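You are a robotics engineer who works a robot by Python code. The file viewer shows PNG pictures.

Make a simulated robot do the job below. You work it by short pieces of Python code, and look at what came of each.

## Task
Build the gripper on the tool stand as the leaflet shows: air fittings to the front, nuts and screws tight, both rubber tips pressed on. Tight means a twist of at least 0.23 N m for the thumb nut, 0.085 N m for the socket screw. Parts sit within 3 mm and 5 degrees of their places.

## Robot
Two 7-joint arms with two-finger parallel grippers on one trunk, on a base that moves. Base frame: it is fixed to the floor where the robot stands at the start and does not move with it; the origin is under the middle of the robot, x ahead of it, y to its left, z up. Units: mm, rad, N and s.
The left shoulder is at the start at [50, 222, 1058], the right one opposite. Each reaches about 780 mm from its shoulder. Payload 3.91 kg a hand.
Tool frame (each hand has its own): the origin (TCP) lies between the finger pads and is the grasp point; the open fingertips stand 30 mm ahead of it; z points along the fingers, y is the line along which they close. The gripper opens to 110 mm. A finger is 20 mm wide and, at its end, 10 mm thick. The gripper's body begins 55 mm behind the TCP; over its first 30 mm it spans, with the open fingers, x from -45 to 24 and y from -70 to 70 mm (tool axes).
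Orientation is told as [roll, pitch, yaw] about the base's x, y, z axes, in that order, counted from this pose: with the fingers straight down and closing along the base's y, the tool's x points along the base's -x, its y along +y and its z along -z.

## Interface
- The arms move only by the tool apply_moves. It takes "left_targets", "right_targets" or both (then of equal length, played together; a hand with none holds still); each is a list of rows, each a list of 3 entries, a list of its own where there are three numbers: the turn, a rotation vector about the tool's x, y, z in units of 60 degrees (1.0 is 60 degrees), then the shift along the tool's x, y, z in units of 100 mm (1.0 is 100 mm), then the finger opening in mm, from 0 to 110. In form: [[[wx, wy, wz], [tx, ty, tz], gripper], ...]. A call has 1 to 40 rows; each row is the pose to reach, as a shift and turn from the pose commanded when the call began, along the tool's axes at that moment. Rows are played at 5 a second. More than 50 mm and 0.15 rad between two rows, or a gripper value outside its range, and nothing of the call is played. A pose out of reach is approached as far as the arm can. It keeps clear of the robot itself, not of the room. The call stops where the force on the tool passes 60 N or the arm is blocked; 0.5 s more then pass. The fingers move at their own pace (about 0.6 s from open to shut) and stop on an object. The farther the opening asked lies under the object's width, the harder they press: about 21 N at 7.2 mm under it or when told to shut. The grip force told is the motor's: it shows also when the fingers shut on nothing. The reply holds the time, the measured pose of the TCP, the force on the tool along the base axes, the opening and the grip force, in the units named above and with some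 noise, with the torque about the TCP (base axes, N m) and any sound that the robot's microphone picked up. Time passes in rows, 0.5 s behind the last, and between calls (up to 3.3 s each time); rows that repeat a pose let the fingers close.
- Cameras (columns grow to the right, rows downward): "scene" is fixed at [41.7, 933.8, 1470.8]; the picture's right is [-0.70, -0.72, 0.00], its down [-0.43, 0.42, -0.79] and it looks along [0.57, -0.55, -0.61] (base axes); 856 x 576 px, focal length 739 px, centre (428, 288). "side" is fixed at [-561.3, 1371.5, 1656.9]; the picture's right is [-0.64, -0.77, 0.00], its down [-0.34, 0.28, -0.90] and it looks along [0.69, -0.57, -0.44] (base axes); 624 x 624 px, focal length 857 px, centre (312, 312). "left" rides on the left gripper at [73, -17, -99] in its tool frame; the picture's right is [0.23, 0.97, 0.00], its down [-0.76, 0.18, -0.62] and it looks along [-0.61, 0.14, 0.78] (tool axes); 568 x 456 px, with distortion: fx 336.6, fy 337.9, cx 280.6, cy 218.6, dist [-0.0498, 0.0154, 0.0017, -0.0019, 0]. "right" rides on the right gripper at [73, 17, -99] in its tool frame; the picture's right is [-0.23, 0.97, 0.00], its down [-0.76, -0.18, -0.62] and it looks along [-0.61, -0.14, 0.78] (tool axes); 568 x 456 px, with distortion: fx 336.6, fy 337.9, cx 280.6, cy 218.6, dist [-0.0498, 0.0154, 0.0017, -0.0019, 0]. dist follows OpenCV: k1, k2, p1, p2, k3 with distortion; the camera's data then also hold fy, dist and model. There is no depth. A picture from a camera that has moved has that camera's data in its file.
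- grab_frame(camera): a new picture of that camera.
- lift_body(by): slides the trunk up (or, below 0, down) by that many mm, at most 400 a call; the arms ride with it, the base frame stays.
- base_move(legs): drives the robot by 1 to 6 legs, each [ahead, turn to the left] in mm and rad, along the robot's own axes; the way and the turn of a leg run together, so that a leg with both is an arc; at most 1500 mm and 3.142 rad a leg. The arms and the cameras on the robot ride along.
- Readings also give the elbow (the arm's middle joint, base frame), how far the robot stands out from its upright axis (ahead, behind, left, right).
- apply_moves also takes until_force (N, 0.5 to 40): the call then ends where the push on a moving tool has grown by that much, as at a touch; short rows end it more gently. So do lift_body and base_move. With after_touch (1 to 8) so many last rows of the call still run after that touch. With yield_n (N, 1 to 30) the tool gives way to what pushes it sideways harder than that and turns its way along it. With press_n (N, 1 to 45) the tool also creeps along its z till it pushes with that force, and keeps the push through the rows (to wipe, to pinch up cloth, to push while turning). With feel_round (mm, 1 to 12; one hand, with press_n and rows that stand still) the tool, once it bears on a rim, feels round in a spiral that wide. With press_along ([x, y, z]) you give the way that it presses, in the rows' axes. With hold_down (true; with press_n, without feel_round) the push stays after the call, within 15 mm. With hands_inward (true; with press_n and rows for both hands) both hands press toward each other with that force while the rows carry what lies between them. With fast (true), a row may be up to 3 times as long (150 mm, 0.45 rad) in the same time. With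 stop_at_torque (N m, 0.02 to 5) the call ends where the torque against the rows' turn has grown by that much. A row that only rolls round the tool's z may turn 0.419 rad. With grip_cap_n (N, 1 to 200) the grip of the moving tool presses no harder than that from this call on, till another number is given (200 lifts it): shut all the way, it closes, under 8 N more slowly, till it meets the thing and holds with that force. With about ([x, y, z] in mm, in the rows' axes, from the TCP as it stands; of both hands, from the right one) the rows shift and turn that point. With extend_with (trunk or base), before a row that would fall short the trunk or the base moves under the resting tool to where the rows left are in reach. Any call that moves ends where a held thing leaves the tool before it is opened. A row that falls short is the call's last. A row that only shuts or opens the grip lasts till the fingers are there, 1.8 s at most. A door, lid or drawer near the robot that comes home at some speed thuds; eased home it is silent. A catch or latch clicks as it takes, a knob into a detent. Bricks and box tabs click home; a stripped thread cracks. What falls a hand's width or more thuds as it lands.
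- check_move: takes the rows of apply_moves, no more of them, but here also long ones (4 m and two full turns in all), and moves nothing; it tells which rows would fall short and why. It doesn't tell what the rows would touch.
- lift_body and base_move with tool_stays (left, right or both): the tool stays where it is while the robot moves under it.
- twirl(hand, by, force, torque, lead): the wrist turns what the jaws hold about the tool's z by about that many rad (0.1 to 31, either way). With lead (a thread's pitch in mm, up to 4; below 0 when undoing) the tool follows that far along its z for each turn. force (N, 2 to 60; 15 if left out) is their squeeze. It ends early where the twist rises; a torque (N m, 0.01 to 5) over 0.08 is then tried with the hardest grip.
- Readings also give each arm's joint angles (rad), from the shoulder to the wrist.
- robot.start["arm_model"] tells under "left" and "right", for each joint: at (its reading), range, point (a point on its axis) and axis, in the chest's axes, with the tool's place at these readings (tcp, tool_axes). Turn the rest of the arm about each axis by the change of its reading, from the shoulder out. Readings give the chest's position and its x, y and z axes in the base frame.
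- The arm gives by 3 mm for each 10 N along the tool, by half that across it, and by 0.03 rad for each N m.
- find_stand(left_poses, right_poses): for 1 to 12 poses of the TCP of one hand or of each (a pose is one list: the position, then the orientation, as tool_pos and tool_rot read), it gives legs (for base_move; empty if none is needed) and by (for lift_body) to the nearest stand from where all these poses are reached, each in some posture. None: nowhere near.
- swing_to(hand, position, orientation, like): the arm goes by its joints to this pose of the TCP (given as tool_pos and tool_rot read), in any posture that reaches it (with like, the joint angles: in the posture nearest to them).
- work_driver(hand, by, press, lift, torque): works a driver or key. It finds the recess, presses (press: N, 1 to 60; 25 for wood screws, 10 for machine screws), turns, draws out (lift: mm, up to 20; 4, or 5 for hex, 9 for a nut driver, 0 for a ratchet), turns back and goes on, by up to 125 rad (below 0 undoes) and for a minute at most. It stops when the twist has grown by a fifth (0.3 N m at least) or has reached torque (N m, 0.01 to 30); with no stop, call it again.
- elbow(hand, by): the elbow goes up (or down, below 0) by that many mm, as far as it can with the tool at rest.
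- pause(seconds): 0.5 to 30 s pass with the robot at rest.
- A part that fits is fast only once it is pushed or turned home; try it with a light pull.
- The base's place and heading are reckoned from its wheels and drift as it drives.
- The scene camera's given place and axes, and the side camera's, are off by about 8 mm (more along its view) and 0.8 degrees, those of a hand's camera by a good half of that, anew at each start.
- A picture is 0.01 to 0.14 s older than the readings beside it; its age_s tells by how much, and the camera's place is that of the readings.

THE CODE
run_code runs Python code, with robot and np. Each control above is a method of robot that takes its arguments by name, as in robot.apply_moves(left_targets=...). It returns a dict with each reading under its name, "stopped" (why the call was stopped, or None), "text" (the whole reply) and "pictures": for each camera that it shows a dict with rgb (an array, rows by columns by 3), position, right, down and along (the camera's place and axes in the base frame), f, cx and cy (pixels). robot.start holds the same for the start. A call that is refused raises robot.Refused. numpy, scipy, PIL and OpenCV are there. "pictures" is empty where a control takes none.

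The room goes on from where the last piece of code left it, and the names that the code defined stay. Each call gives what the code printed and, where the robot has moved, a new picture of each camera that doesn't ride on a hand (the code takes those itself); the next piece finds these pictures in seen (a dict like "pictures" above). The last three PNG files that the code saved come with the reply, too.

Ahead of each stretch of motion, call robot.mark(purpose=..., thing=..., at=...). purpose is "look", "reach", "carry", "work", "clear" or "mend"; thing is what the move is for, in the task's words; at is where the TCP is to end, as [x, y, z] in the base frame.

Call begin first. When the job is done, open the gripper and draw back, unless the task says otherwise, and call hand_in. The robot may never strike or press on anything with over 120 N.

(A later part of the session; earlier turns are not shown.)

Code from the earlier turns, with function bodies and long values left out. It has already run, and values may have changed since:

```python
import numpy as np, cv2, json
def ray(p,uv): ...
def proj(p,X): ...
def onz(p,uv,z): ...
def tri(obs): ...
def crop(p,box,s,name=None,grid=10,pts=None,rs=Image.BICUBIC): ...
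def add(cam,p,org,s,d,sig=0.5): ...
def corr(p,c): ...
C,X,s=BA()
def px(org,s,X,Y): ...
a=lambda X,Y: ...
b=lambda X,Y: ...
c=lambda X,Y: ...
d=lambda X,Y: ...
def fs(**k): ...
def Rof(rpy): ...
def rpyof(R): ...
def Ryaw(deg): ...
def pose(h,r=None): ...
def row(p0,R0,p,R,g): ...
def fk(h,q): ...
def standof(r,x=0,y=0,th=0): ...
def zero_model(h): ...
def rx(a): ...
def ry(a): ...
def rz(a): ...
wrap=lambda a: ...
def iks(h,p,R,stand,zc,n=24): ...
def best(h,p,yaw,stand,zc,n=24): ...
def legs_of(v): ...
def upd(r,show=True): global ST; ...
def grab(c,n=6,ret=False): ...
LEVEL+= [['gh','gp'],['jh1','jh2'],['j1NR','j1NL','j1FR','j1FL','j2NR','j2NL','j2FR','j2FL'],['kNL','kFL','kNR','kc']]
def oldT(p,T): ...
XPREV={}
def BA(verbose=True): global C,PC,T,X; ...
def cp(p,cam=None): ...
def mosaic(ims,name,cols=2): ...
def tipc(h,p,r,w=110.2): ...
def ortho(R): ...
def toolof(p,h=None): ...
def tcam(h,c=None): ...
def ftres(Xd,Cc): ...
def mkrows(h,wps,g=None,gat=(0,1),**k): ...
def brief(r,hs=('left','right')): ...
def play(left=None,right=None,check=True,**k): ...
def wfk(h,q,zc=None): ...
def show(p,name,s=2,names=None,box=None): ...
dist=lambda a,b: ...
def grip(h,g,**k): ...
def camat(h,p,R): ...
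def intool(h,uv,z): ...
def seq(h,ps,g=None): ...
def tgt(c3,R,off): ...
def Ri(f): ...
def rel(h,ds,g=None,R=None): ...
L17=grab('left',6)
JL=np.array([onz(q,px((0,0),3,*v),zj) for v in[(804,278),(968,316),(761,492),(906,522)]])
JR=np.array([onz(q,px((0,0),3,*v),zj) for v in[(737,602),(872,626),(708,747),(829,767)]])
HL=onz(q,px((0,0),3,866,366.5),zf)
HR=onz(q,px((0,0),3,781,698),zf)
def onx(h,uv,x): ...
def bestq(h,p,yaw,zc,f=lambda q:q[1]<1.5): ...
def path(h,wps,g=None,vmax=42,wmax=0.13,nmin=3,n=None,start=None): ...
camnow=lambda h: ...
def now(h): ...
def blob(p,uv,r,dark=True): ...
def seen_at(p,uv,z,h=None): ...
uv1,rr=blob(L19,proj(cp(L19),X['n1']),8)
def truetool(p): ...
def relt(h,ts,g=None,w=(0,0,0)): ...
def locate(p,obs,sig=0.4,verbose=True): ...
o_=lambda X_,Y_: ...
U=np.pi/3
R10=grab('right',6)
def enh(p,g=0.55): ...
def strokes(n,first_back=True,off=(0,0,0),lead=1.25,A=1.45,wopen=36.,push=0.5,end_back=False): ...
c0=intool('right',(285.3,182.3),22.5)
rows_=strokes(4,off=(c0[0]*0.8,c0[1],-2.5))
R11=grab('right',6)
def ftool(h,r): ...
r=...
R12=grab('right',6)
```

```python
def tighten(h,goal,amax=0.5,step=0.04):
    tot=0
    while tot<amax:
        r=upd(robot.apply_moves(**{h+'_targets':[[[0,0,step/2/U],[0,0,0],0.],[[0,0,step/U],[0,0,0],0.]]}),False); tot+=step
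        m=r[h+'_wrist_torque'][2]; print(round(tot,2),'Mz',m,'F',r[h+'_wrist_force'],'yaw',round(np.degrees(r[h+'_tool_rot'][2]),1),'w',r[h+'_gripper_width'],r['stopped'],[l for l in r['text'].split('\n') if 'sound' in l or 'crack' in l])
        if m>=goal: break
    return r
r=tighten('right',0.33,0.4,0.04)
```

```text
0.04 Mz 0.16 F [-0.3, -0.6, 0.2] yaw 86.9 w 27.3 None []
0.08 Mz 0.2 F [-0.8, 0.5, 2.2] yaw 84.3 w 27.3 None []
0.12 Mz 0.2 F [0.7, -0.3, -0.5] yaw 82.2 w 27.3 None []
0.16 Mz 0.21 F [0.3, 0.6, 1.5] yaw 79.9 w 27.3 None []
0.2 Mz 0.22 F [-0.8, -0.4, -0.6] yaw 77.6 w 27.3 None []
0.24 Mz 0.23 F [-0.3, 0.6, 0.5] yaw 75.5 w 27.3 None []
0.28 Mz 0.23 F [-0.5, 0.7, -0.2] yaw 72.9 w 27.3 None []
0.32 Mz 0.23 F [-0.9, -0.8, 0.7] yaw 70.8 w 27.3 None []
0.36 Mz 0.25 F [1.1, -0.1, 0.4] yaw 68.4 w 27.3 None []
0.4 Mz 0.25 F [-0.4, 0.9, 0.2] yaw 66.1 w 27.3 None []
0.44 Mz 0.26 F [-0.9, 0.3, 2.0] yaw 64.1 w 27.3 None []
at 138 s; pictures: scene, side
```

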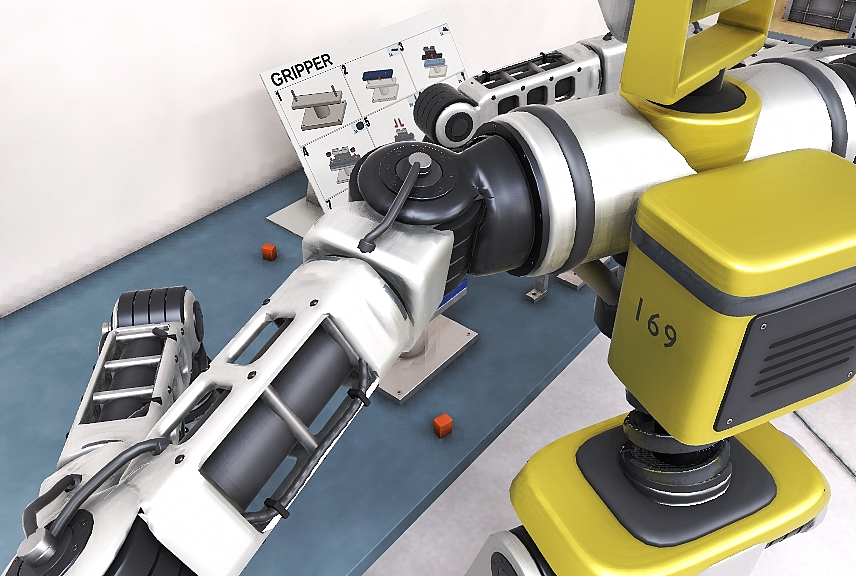

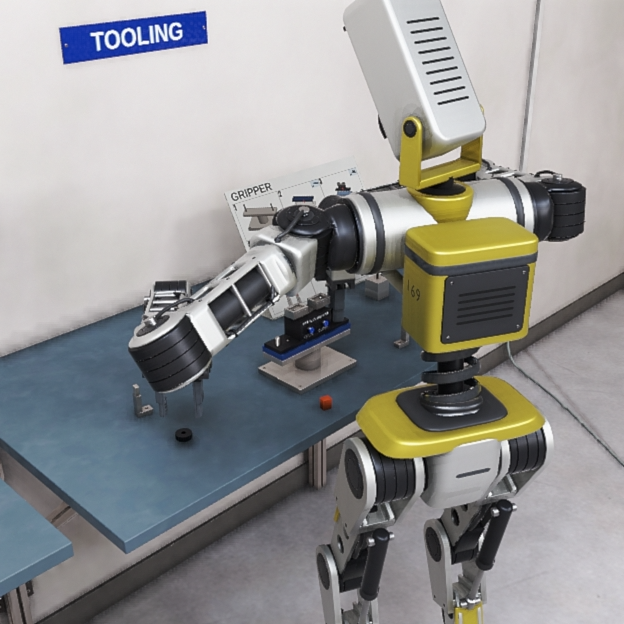

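```python
rw=lambda a,g,z=0:[[0,0,a/U],[0,0,z/100],float(g)]
rows_=[rw(0,36),rw(-0.25,36),rw(-0.58,36),rw(-0.8,36),rw(-0.8,0),rw(-0.62,0),rw(-0.4,0),rw(-0.24,0,0.1),rw(-0.15,0,0.1),rw(-0.11,0,0.1)]
r=play(right=rows_,stop_at_torque=0.5)
```

```text
t 141.4 stopped: None
  > right joints allow a turn about the tool's z of: [2.967, -2.967]
right [611.78 344.85 917.48] [ 0.14 -0.01 70.48] F [-1.3, 1.3, 0.1] M [0.05, 0.0, 0.42] w 27.4 gf 21.3 q [ 1.44  0.1  -1.7   1.69  1.43 -1.45  0.01] zc 1187.7
at 141 s; pictures: scene, side
```

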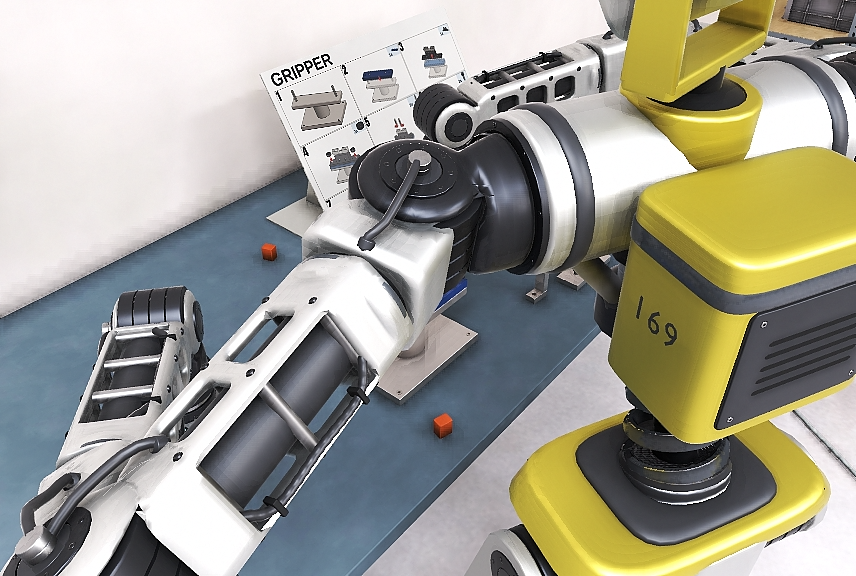

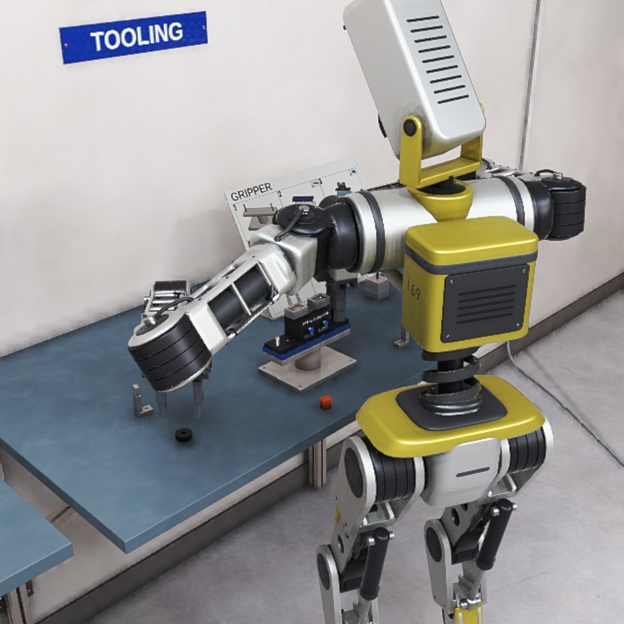

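```python
robot.mark(purpose='clear',thing='right thumb nut',at=[555,200,925])
p_,R_=now('right')
rows_=mkrows('right',[(p_+[0,-2,28],72),([590,285,965],82),([555,200,925],91)],g=40); 
rows_=[rw(0,38)]+[[r_[0],r_[1],38.] for r_ in rows_]
play(right=rows_)
R13=grab('right',6)
robot.mark(purpose='reach',thing='left thumb nut',at=[553.5,748.2,831])
L20=grab('left',4); uv1,rr=blob(L20,uv1,8); n1=seen_at(L20,uv1,812.8); print(n1)
play(left=mkrows('left',[([n1[0],n1[1],855],-42.5),([n1[0],n1[1],830.5],-43)],g=42,vmax=25))
L21=grab('left',4); pt,Rt=now('left'); uv1,rr=blob(L21,proj(camat('left',pt,Rt),[n1[0],n1[1],812.8]),9); print(uv1,rr,intool('left',uv1,pt[2]-812.8))
mosaic([show(R13,None,3,['f2top','f2hole','pNR','qNR','pFR','qFR','wFL','wNL','sc1'],(100,0,480,300)),crop(L21,(200,110,380,260),3,None,20,[uv1])],'a.png',2)
```

```text
t 143.7 stopped: None
  > right joints allow a turn about the tool's z of: [3.491, -2.443]
right [553.19 200.79 926.65] [-0.19 -0.08 90.33] F [0.1, -0.2, 0.9] M [0.02, 0.02, 0.02] w 38.3 gf 0.0 q [ 1.48  0.64 -1.72  2.08  1.41 -1.43 -0.48] zc 1184.5
[553.46 748.38 812.8 ]
t 145.2 stopped: None
  > left joints allow a turn about the tool's z of: [3.142, -3.316]
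left [553.54 748.61 829.72] [  0.     0.02 -43.26] F [0.5, -0.7, 2.1] M [0.04, -0.01, -0.03] w 42.0 gf 0.2 q [ 1.65  2.09 -2.35  2.33  1.01 -1.1  -0.  ] zc 1182.1
[290.11 187.63] 9.920503558915582 [ 0.28 -0.56 16.92]
at 145 s; pictures: scene, side
```

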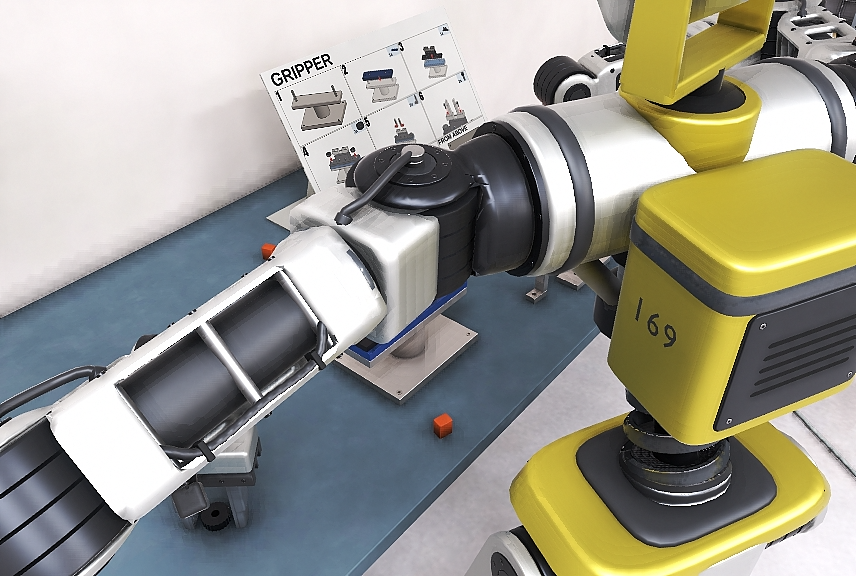

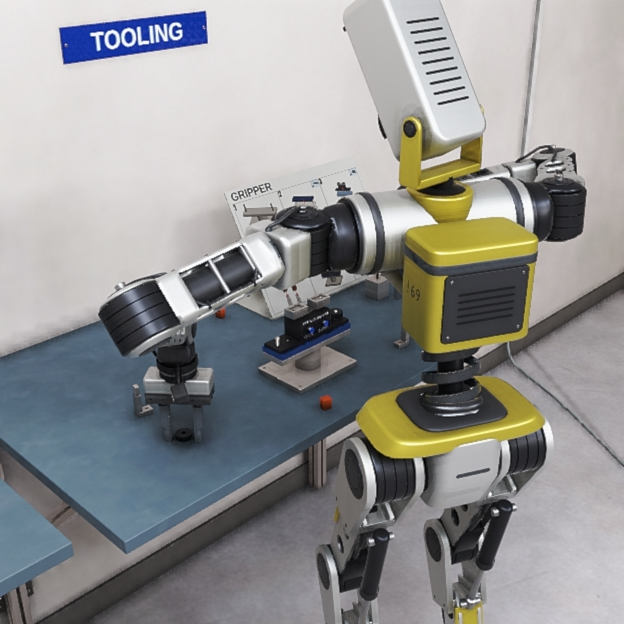

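```python
grip('left',0)
L22=grab('left',4); uv1,rr=blob(L22,uv1,9); print(uv1,intool('left',uv1,now('left')[0][2]-812.8))
robot.mark(purpose='carry',thing='left thumb nut',at=[597.5,504.8,925])
play(left=mkrows('left',[([560,742,875],-43),([612,620,965],-43),([597.5,504.8,992],-43)]))
L23=grab('left',6)
im=show(L23,'b.png',3,['stL',HL,HR,*JL,'pFR','qFR','pNL','qNL','t1','pFL','qFL','t2'])
```

```text
t 145.9 stopped: None
  > left_mean force: [-0.09, 0.14, 0.0]
  > right_mean force: [0.1, 0.14, -0.22]
  > left joints allow a turn about the tool's z of: [3.142, -3.316]
left [553.11 748.47 829.66] [  0.02   0.04 -43.23] F [-0.2, 0.1, 0.4] M [-0.02, 0.03, 0.0] w 28.2 gf 21.2 q [ 1.65  2.1  -2.35  2.33  1.01 -1.1  -0.  ] zc 1181.7
[291.87 188.44] [ 0.11  0.2  16.86]
t 148.4 stopped: None
  > left joints allow a turn about the tool's z of: [3.84, -1.92]
left [598.65 505.79 993.37] [  0.03  -0.09 -42.64] F [-0.7, -0.9, -0.9] M [-0.02, 0.02, 0.03] w 28.2 gf 21.2 q [ 1.8   1.07 -1.83  2.45  1.6  -1.45  0.99] zc 1186.3
at 148 s; pictures: scene, side, b.png
```

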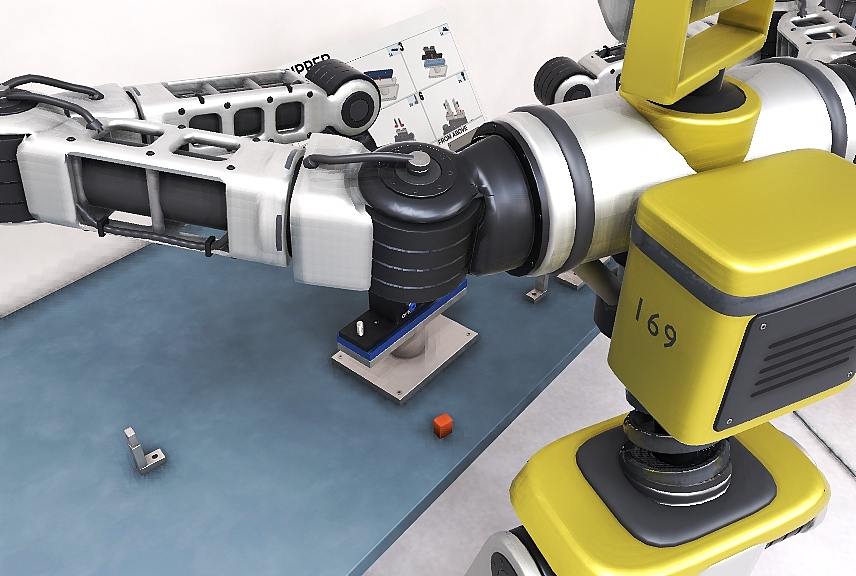

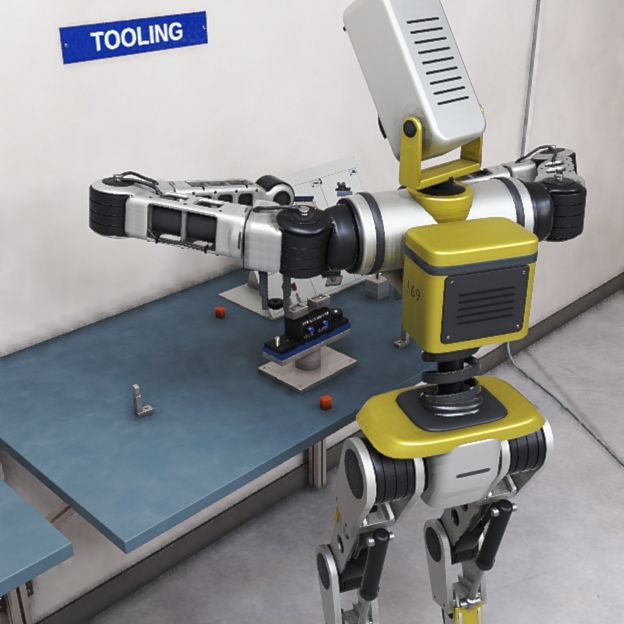

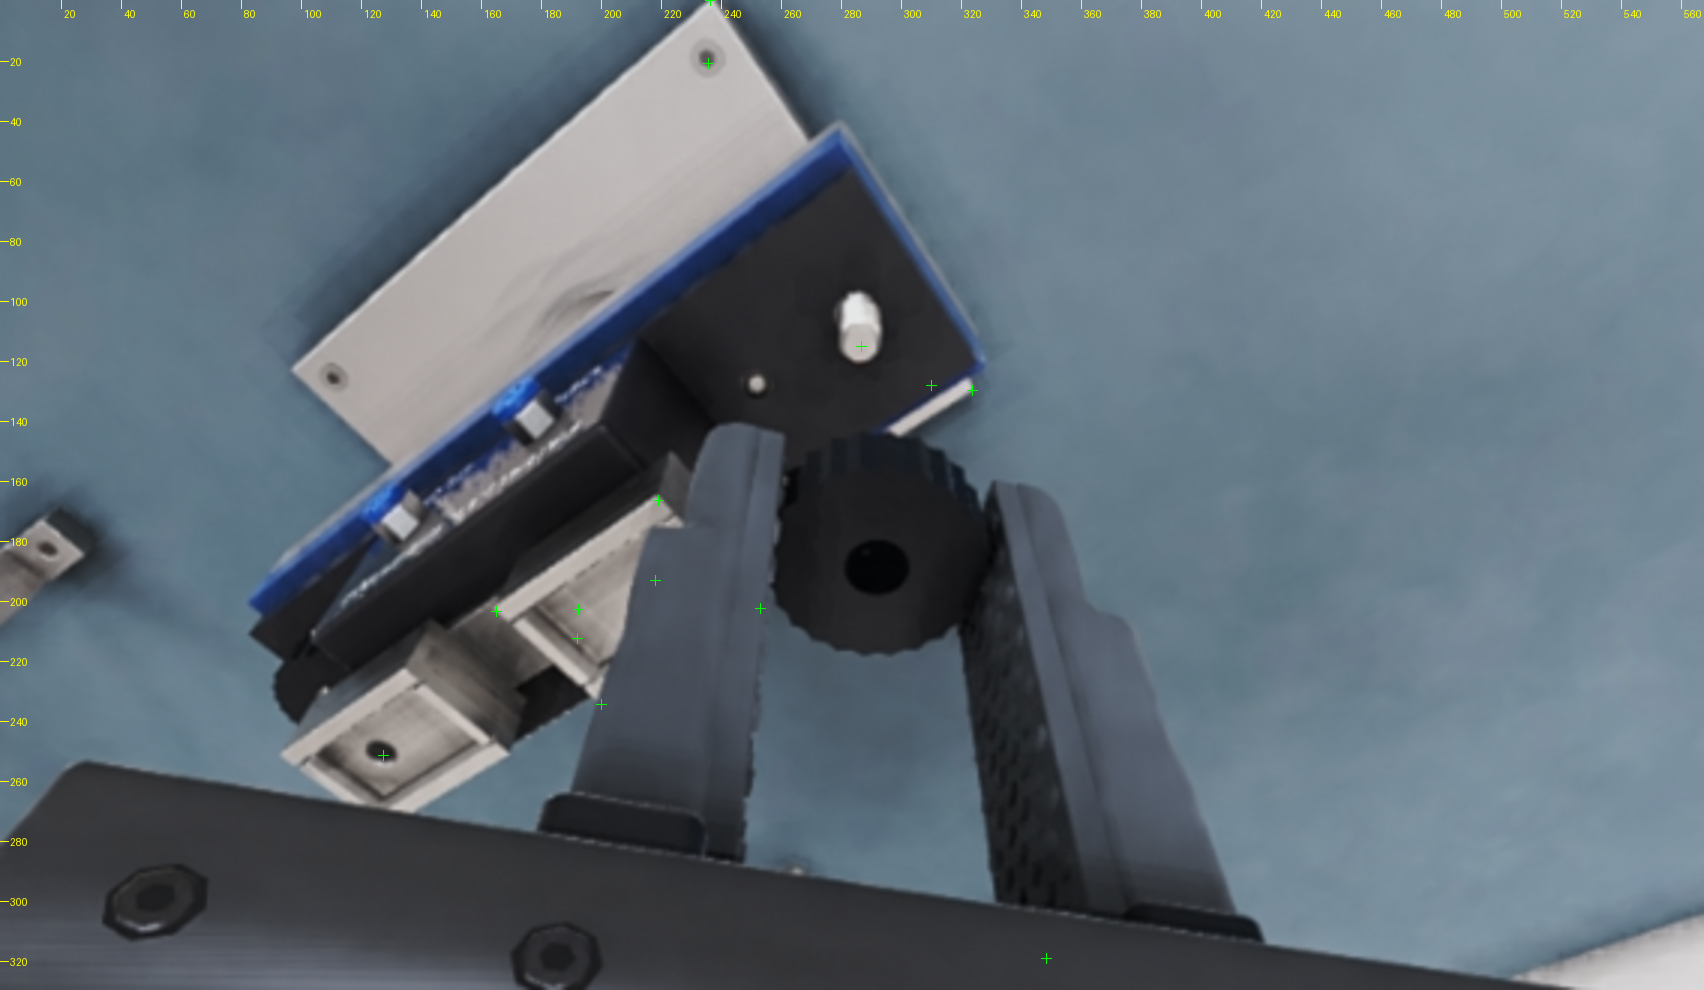

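```python
add('left',L17,(0,0),3,dict(aLon=(804,278),aLof=(968,316),aLin=(761,492),aLif=(906,522),aRin=(737,602),aRif=(872,626),aRon=(708,747),aRof=(829,767),HL=(866,366.5),HR=(781,698)),0.4)
add('left',L23,(0,0),3,dict(stL=(859.5,343),qNL=(707,58),pNR=(291,369),qNR=(333,377.5),f2hole=(48,549),HR=(381,752),aLon=(657,497),aLin=(496,609),aRin=(411,670),aRon=(280,754),aRif=(509,753)),0.4)
for k,v in zip(['aLon','aLof','aLin','aLif','aRin','aRif','aRon','aRof','HL','HR'],[*JL,*JR,HL,HR]): XPREV[k]=v
LEVEL+=[['aLon','aLof','aLin','aLif','aRin','aRif','aRon','aRof'],['HL','HR']]
s=BA(); print('; '.join(f'{k} {X[k]}' for k in['stL','stR','aLon','aLof','aLin','aLif','aRin','aRif','aRon','aRof','HL','HR','f2hole','f2top','bA']))
pt,Rt=truetool(L23); sT=Rt.T@(X['stL']-pt); print(pt,np.degrees(rpyof(Rt)),sT)
dx,dy,dz=sT[0]-0.1,sT[1]-0.15,sT[2]-37
play(left=relt('left',[(dx*0.4,dy*0.4,10),(dx,dy,30),(dx,dy,dz-10),(dx,dy,dz-2),(dx,dy,dz)]))
L24=grab('left',6); show(L24,'a.png',3,['stL','qNL','pNR','qNR','aLon','aLin','aRin','pFL'],(40,0,420,280))
```

```text
cost 64.6 695 T [ 5.05 -6.4 ] -0.47
scene [-2.32 -7.48 13.51] [-0.24  0.07  0.27] sd [2.08 1.95 1.68] [0.14 0.15 0.14]
side [ 0.38  0.27 -5.43] [-0.26 -0.21  0.06] sd [3.45 3.26 2.87] [0.15 0.16 0.14]
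left [-3.   -1.89  3.53] [-0.02 -0.31 -0.07] sd [0.28 0.28 0.31] [0.09 0.08 0.06]
right [-2.77 -0.8  -1.99] [0.44 0.02 0.34] sd [0.33 0.37 0.34] [0.13 0.1  0.08]
stL [597.43 504.79 900.42]; stR [612.12 345.33 900.55]; aLon [586.87 473.66 948.66]; aLof [612.53 476.28 948.67]; aLin [590.75 436.48 948.68]; aLif [616.47 438.9  948.67]; aRin [593.17 413.24 948.7 ]; aRif [618.31 415.39 948.65]; aRon [596.39 375.21 948.63]; aRof [622.29 377.62 948.67]; HL [601.05 461.81 944.16]; HR [608.03 388.91 944.16]; f2hole [554.34 216.73 807.44]; f2top [554.51 200.47 860.77]; bA [714.79 628.   809.05]
[598.55 505.91 994.13] [  0.08  -0.05 -42.69] [ 0.14 -1.72 93.71]
t 149.7 stopped: None
  > left joints allow a turn about the tool's z of: [4.014, -1.92]
left [597.31 504.17 936.34] [  0.06  -0.14 -42.69] F [0.2, -0.9, -1.0] M [0.01, 0.0, -0.02] w 28.2 gf 20.0 q [ 1.65  1.04 -1.92  2.43  1.38 -1.35  1.02] zc 1186.4
at 150 s; pictures: scene, side, a.png
```

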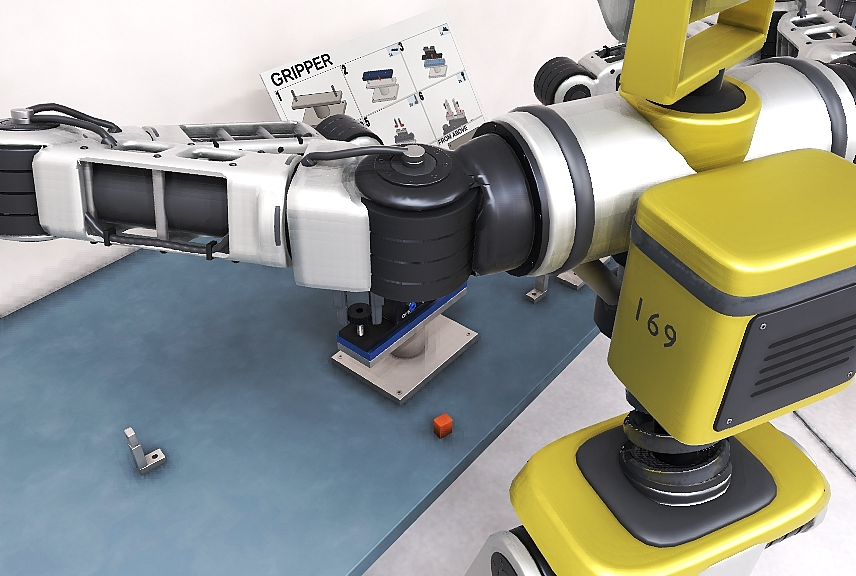

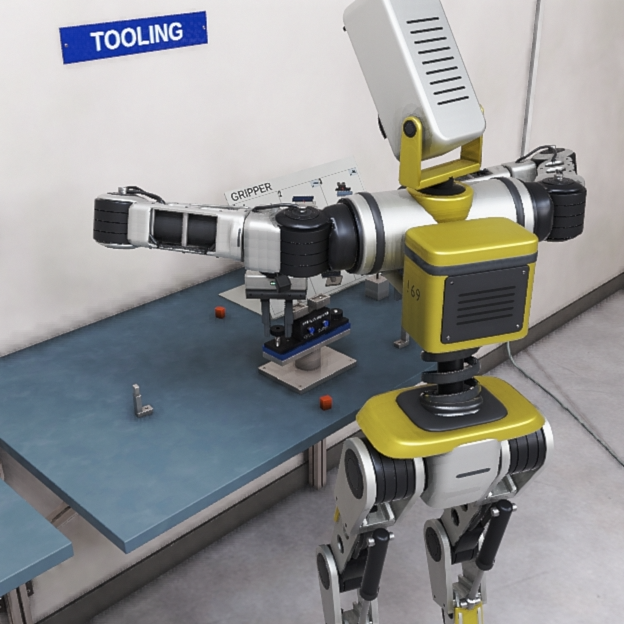

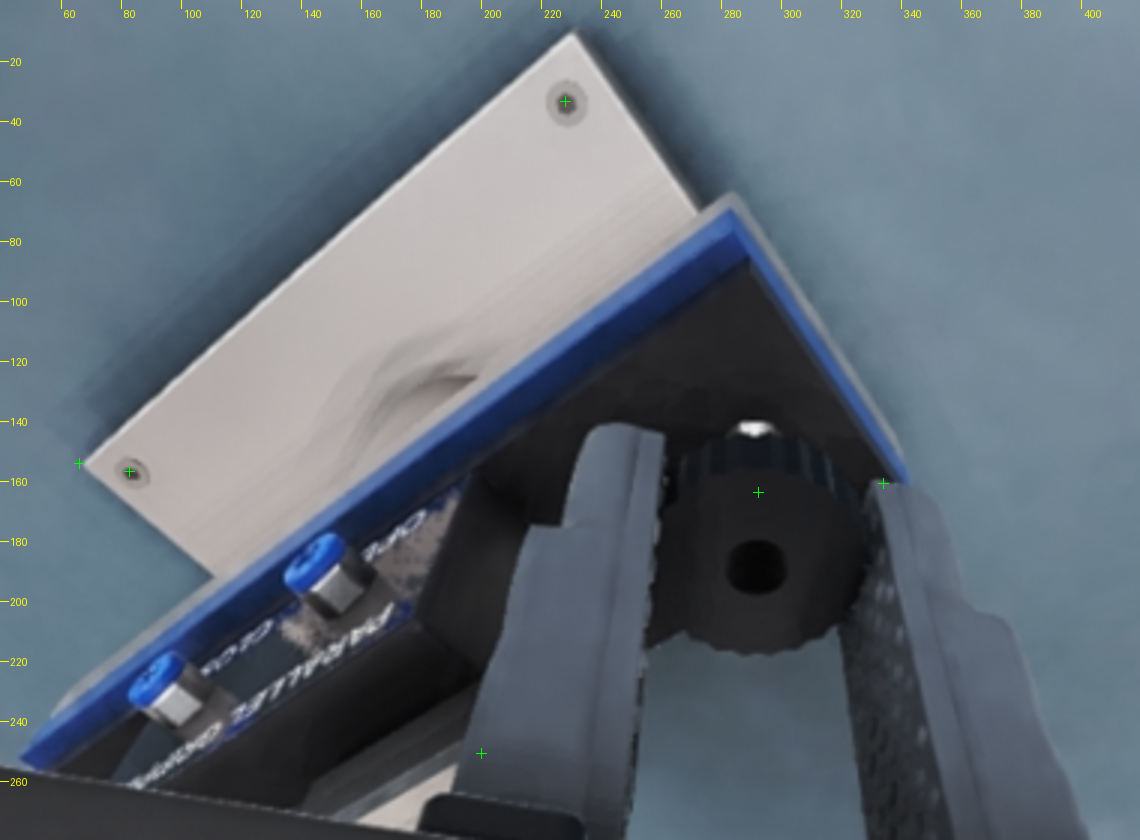

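```python
o_=lambda X_,Y_:px((40,0),3,X_,Y_)
pt,Rt=locate(L24,[('qNL',o_(566.5,103.5)),('pNL',o_(574,31)),('pNR',o_(82,463)),('qNR',o_(132,472.5))])
sT=Rt.T@(X['stL']-pt); print(pt,sT); dx,dy=sT[0]-0.1,sT[1]-0.15
robot.mark(purpose='work',thing='left thumb nut',at=[597.5,504.8,917])
r=play(left=relt('left',[(dx*0.7,dy*0.7,1),(dx,dy,2.2)]+[(dx,dy,z) for z in(3.5,5,7,9,11,12.5,14,15.5,17)]),until_force=3)
r=play(left=[[[0,0,a/U],[0,0,0],0.] for a in (0.15,0.4,0.7,1.0,1.25,1.4,1.45)],press_n=4); print(r['left_tool_pos'])
L25=grab('left',6); crop(enh(L25),(220,110,360,230),6,'a.png',10)
```

```text
resid [ 0.7  0.2 -1.2 -0.4  0.   0.4  0.1 -0.2] corr [-0.56 -0.23 -0.51] [ 0.29  0.77 -1.8 ]
[596.73 503.71 936.5 ] [ 0.28  1.21 36.08]
t 152.4 stopped: stopped in row 11 (left hand): the force on the tool changed by as much as was asked; the commanded pose now lies on the row's line, as far along as the tool got
  > left joints allow a turn about the tool's z of: [4.014, -1.92]
  > stopped in row 11 (left hand): the force on the tool changed by as much as was asked; the commanded pose now lies on the row's line, as far along as the tool got
left [597.97 504.57 922.01] [  0.01  -0.13 -42.65] F [-1.8, 0.4, 0.1] M [0.02, 0.04, -0.01] w 27.2 gf 21.6 q [ 1.61  1.03 -1.94  2.41  1.33 -1.33  1.03] zc 1186.3
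t 154.2 stopped: None
  > left joints allow a turn about the tool's z of: [2.618, -3.491]
left [596.99 503.51 922.86] [  -0.26   -0.42 -126.07] F [-5.9, 0.4, 3.4] M [-0.03, -0.03, 0.02] w 27.2 gf 21.4 q [ 1.63  1.02 -1.97  2.41  1.34 -1.31 -0.42] zc 1185.3
[596.2, 503.0, 922.8]
at 154 s; pictures: scene, side, a.png
```

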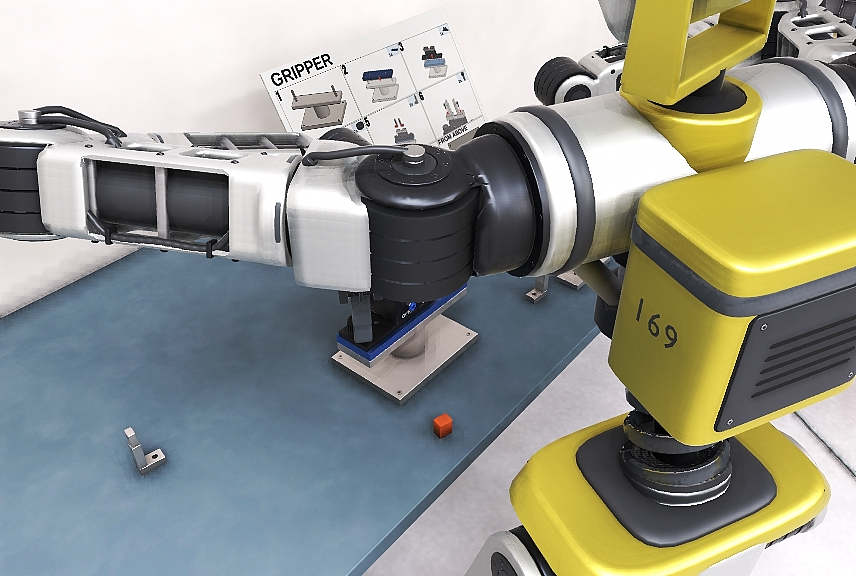

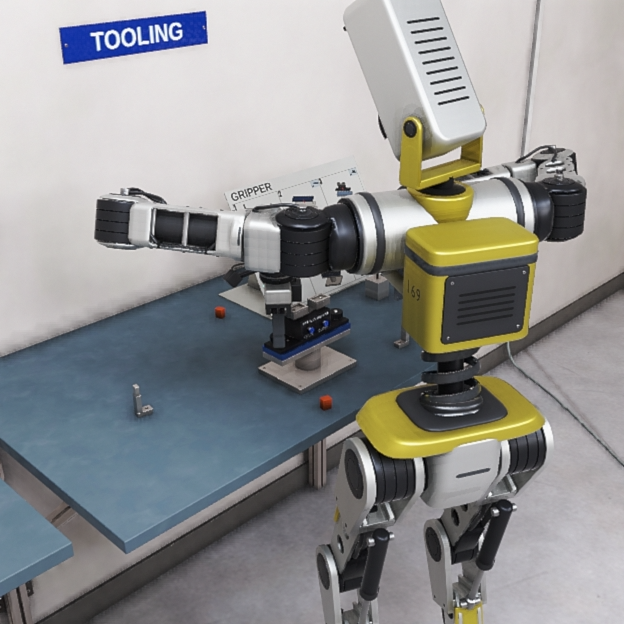

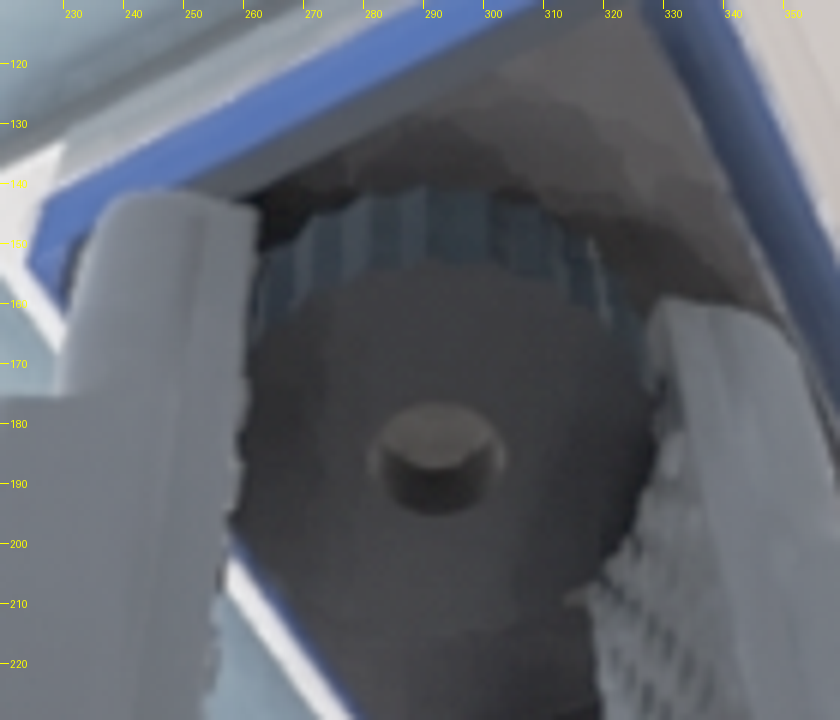

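```python
for i in range(6):
    f=ftool('left',r); k=0.12 if i==0 else 0.08
    r=play(left=strokes(4,off=(k*f[0],k*f[1],-2.0 if i==0 else -0.6)),stop_at_torque=0.17)
    if r['stopped']: break
L26=grab('left',6); crop(enh(L26),(220,110,360,230),6,'a.png',10)
```

```text
t 166.5 stopped: None
  > left joints allow a turn about the tool's z of: [2.618, -3.491]
left [596.98 503.59 922.47] [  -0.03   -0.13 -126.27] F [-3.4, 0.8, 2.4] M [0.01, -0.02, 0.09] w 28.8 gf 21.0 q [ 1.61  1.03 -1.96  2.41  1.32 -1.32 -0.43] zc 1186.8
t 178.2 stopped: None
  > left joints allow a turn about the tool's z of: [2.618, -3.491]
left [596.75 504.05 920.7 ] [  -0.03   -0.13 -126.09] F [-4.0, 0.2, 3.9] M [0.01, -0.09, 0.07] w 27.1 gf 20.5 q [ 1.62  1.03 -1.96  2.41  1.33 -1.32 -0.42] zc 1183.2
t 190.1 stopped: None
  > left joints allow a turn about the tool's z of: [2.618, -3.491]
left [596.88 504.9  918.89] [   0.06   -0.06 -126.04] F [-2.6, 1.2, 1.2] M [0.03, -0.01, 0.05] w 27.1 gf 20.6 q [ 1.54  1.03 -1.92  2.4   1.28 -1.33 -0.42] zc 1193.7
t 202.0 stopped: None
  > left joints allow a turn about the tool's z of: [2.618, -3.491]
left [596.71 504.62 917.18] [  -0.01   -0.24 -126.29] F [-2.8, 1.3, 0.5] M [-0.04, -0.01, 0.03] w 28.0 gf 21.1 q [ 1.52  1.03 -1.91  2.4   1.27 -1.33 -0.43] zc 1194.8
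t 210.5 stopped: stopped in row 29 (left hand): the torque grew by the amount asked; the commanded pose is now the measured one
  > left joints allow a turn about the tool's z of: [3.491, -2.618]
  > stopped in row 29 (left hand): the torque grew by the amount asked; the commanded pose is now the measured one
left [597.16 504.91 917.39] [  0.11   0.03 -76.8 ] F [1.3, 0.5, 1.2] M [0.07, -0.02, -0.14] w 27.1 gf 20.9 q [ 1.44  1.04 -1.83  2.39  1.24 -1.37  0.42] zc 1199.2
at 211 s; pictures: scene, side, a.png
```

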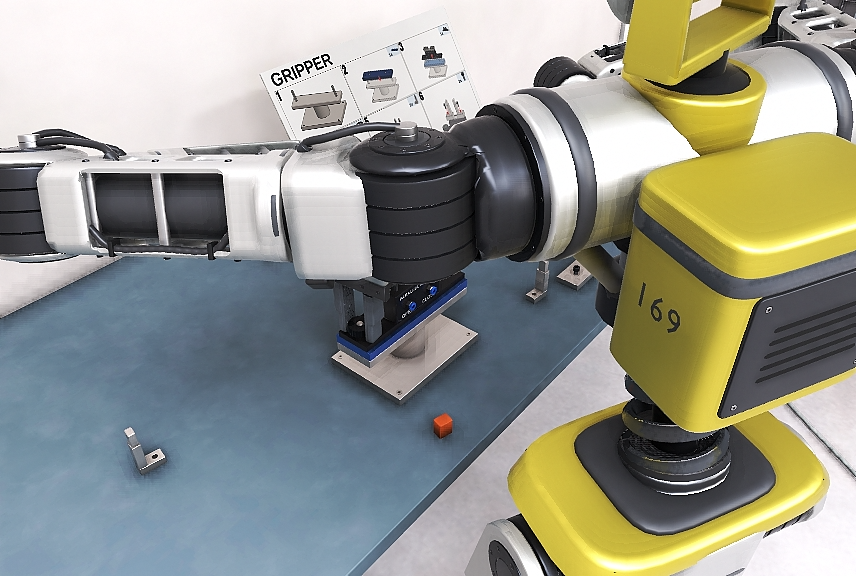

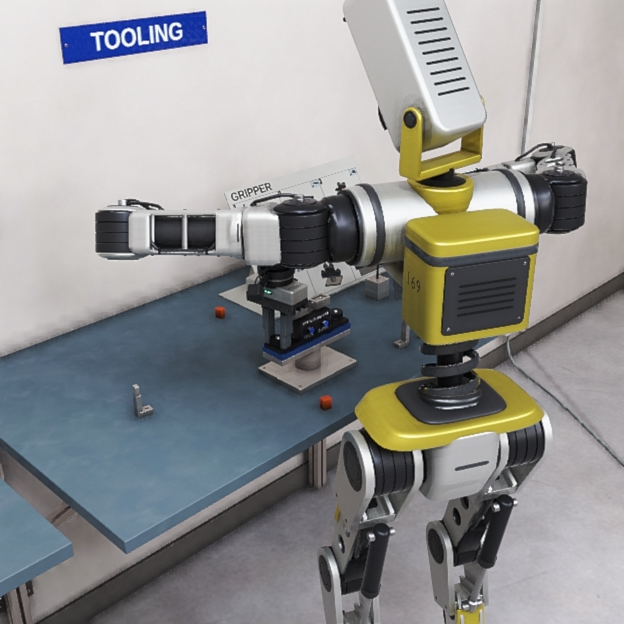

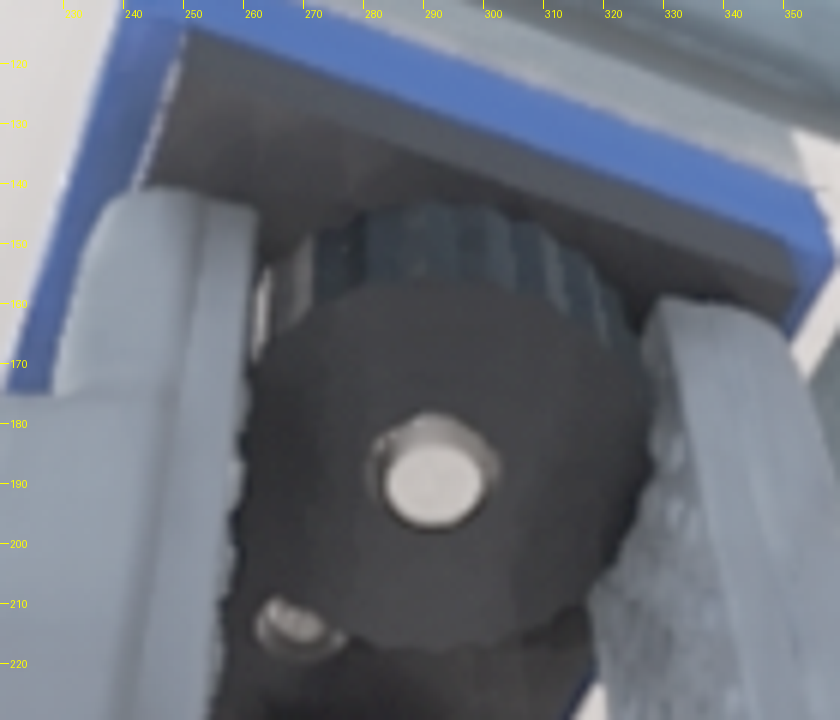

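```python
r=play(left=[rw(a,0,a*0.15) for a in(0.12,0.32,0.52,0.68,0.79,0.85,0.87)],stop_at_torque=0.62)
```

```text
t 213.0 stopped: None
  > left joints allow a turn about the tool's z of: [2.618, -3.491]
left [596.83 505.56 916.91] [  -0.     -0.13 -125.88] F [-3.5, -0.5, -0.4] M [0.0, -0.03, 0.41] w 27.4 gf 21.1 q [ 1.51  1.03 -1.9   2.39  1.26 -1.33 -0.43] zc 1196.0
at 213 s; pictures: scene, side
```

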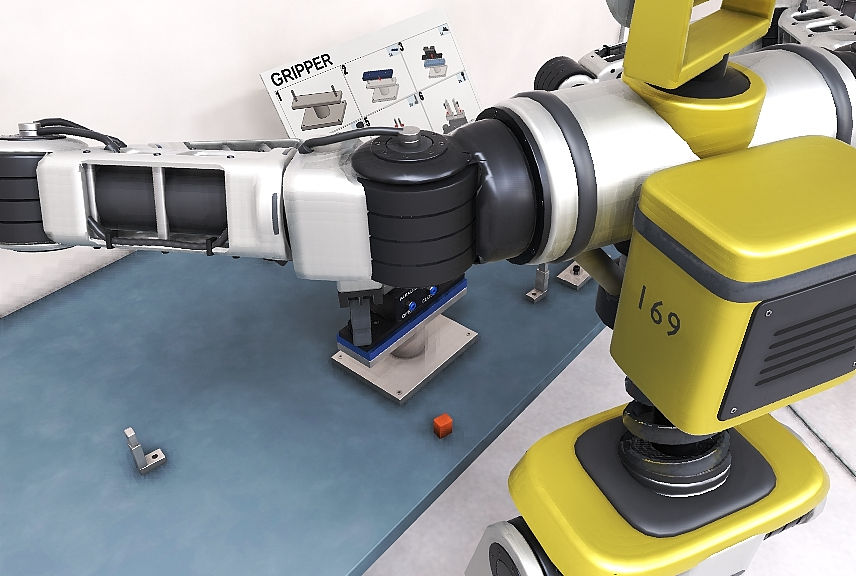

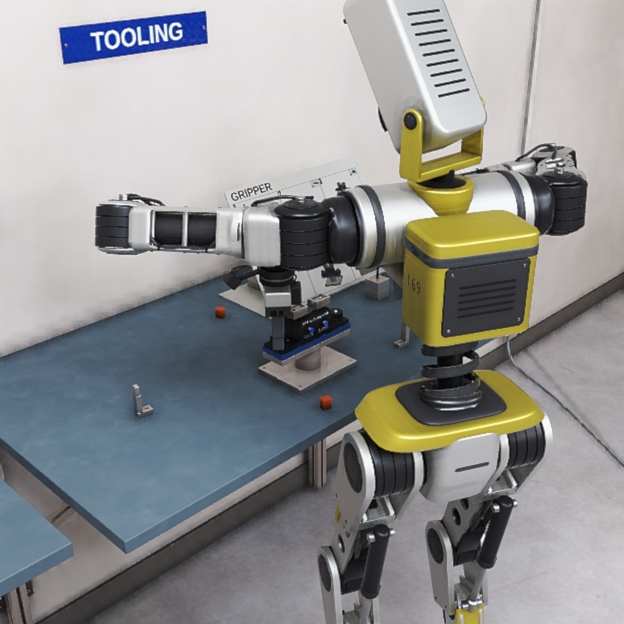

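```python
robot.mark(purpose='clear',thing='left thumb nut',at=[673,770,925])
p_,R_=now('left')
rows_=mkrows('left',[(p_+[0,3,30],-124),([630,610,965],-110),([673,770,925],-95)],g=36)
rows_=[rw(0,36)]+[[r_[0],r_[1],36.] for r_ in rows_]
play(left=rows_)
L27=grab('left',6); R13=grab('right',6)
mosaic([show(R13,None,8,['f2top','f2hole'],(240,80,330,200)),show(L27,None,8,['f1top','f1hole'],(240,80,330,200))],'fing.png',2)
mosaic([show(R13,None,2,['f2top','f2hole','pNR','qNR','pFR','qFR','wFL','wNL','sc1']),show(L27,None,2,['f1top','f1hole','pFL','qFL','qNL','pNL'])],'fing2.png',1)
```

```text
t 215.9 stopped: None
  > left joints allow a turn about the tool's z of: [1.92, -4.014]
left [676.5  767.88 926.25] [  0.22  -0.   -95.82] F [0.7, 0.6, 1.4] M [0.02, -0.02, 0.03] w 36.2 gf 0.1 q [ 1.52  1.85 -1.81  2.06  1.44 -1.31 -1.08] zc 1192.9
at 216 s; pictures: scene, side, fing.png, fing2.png
```

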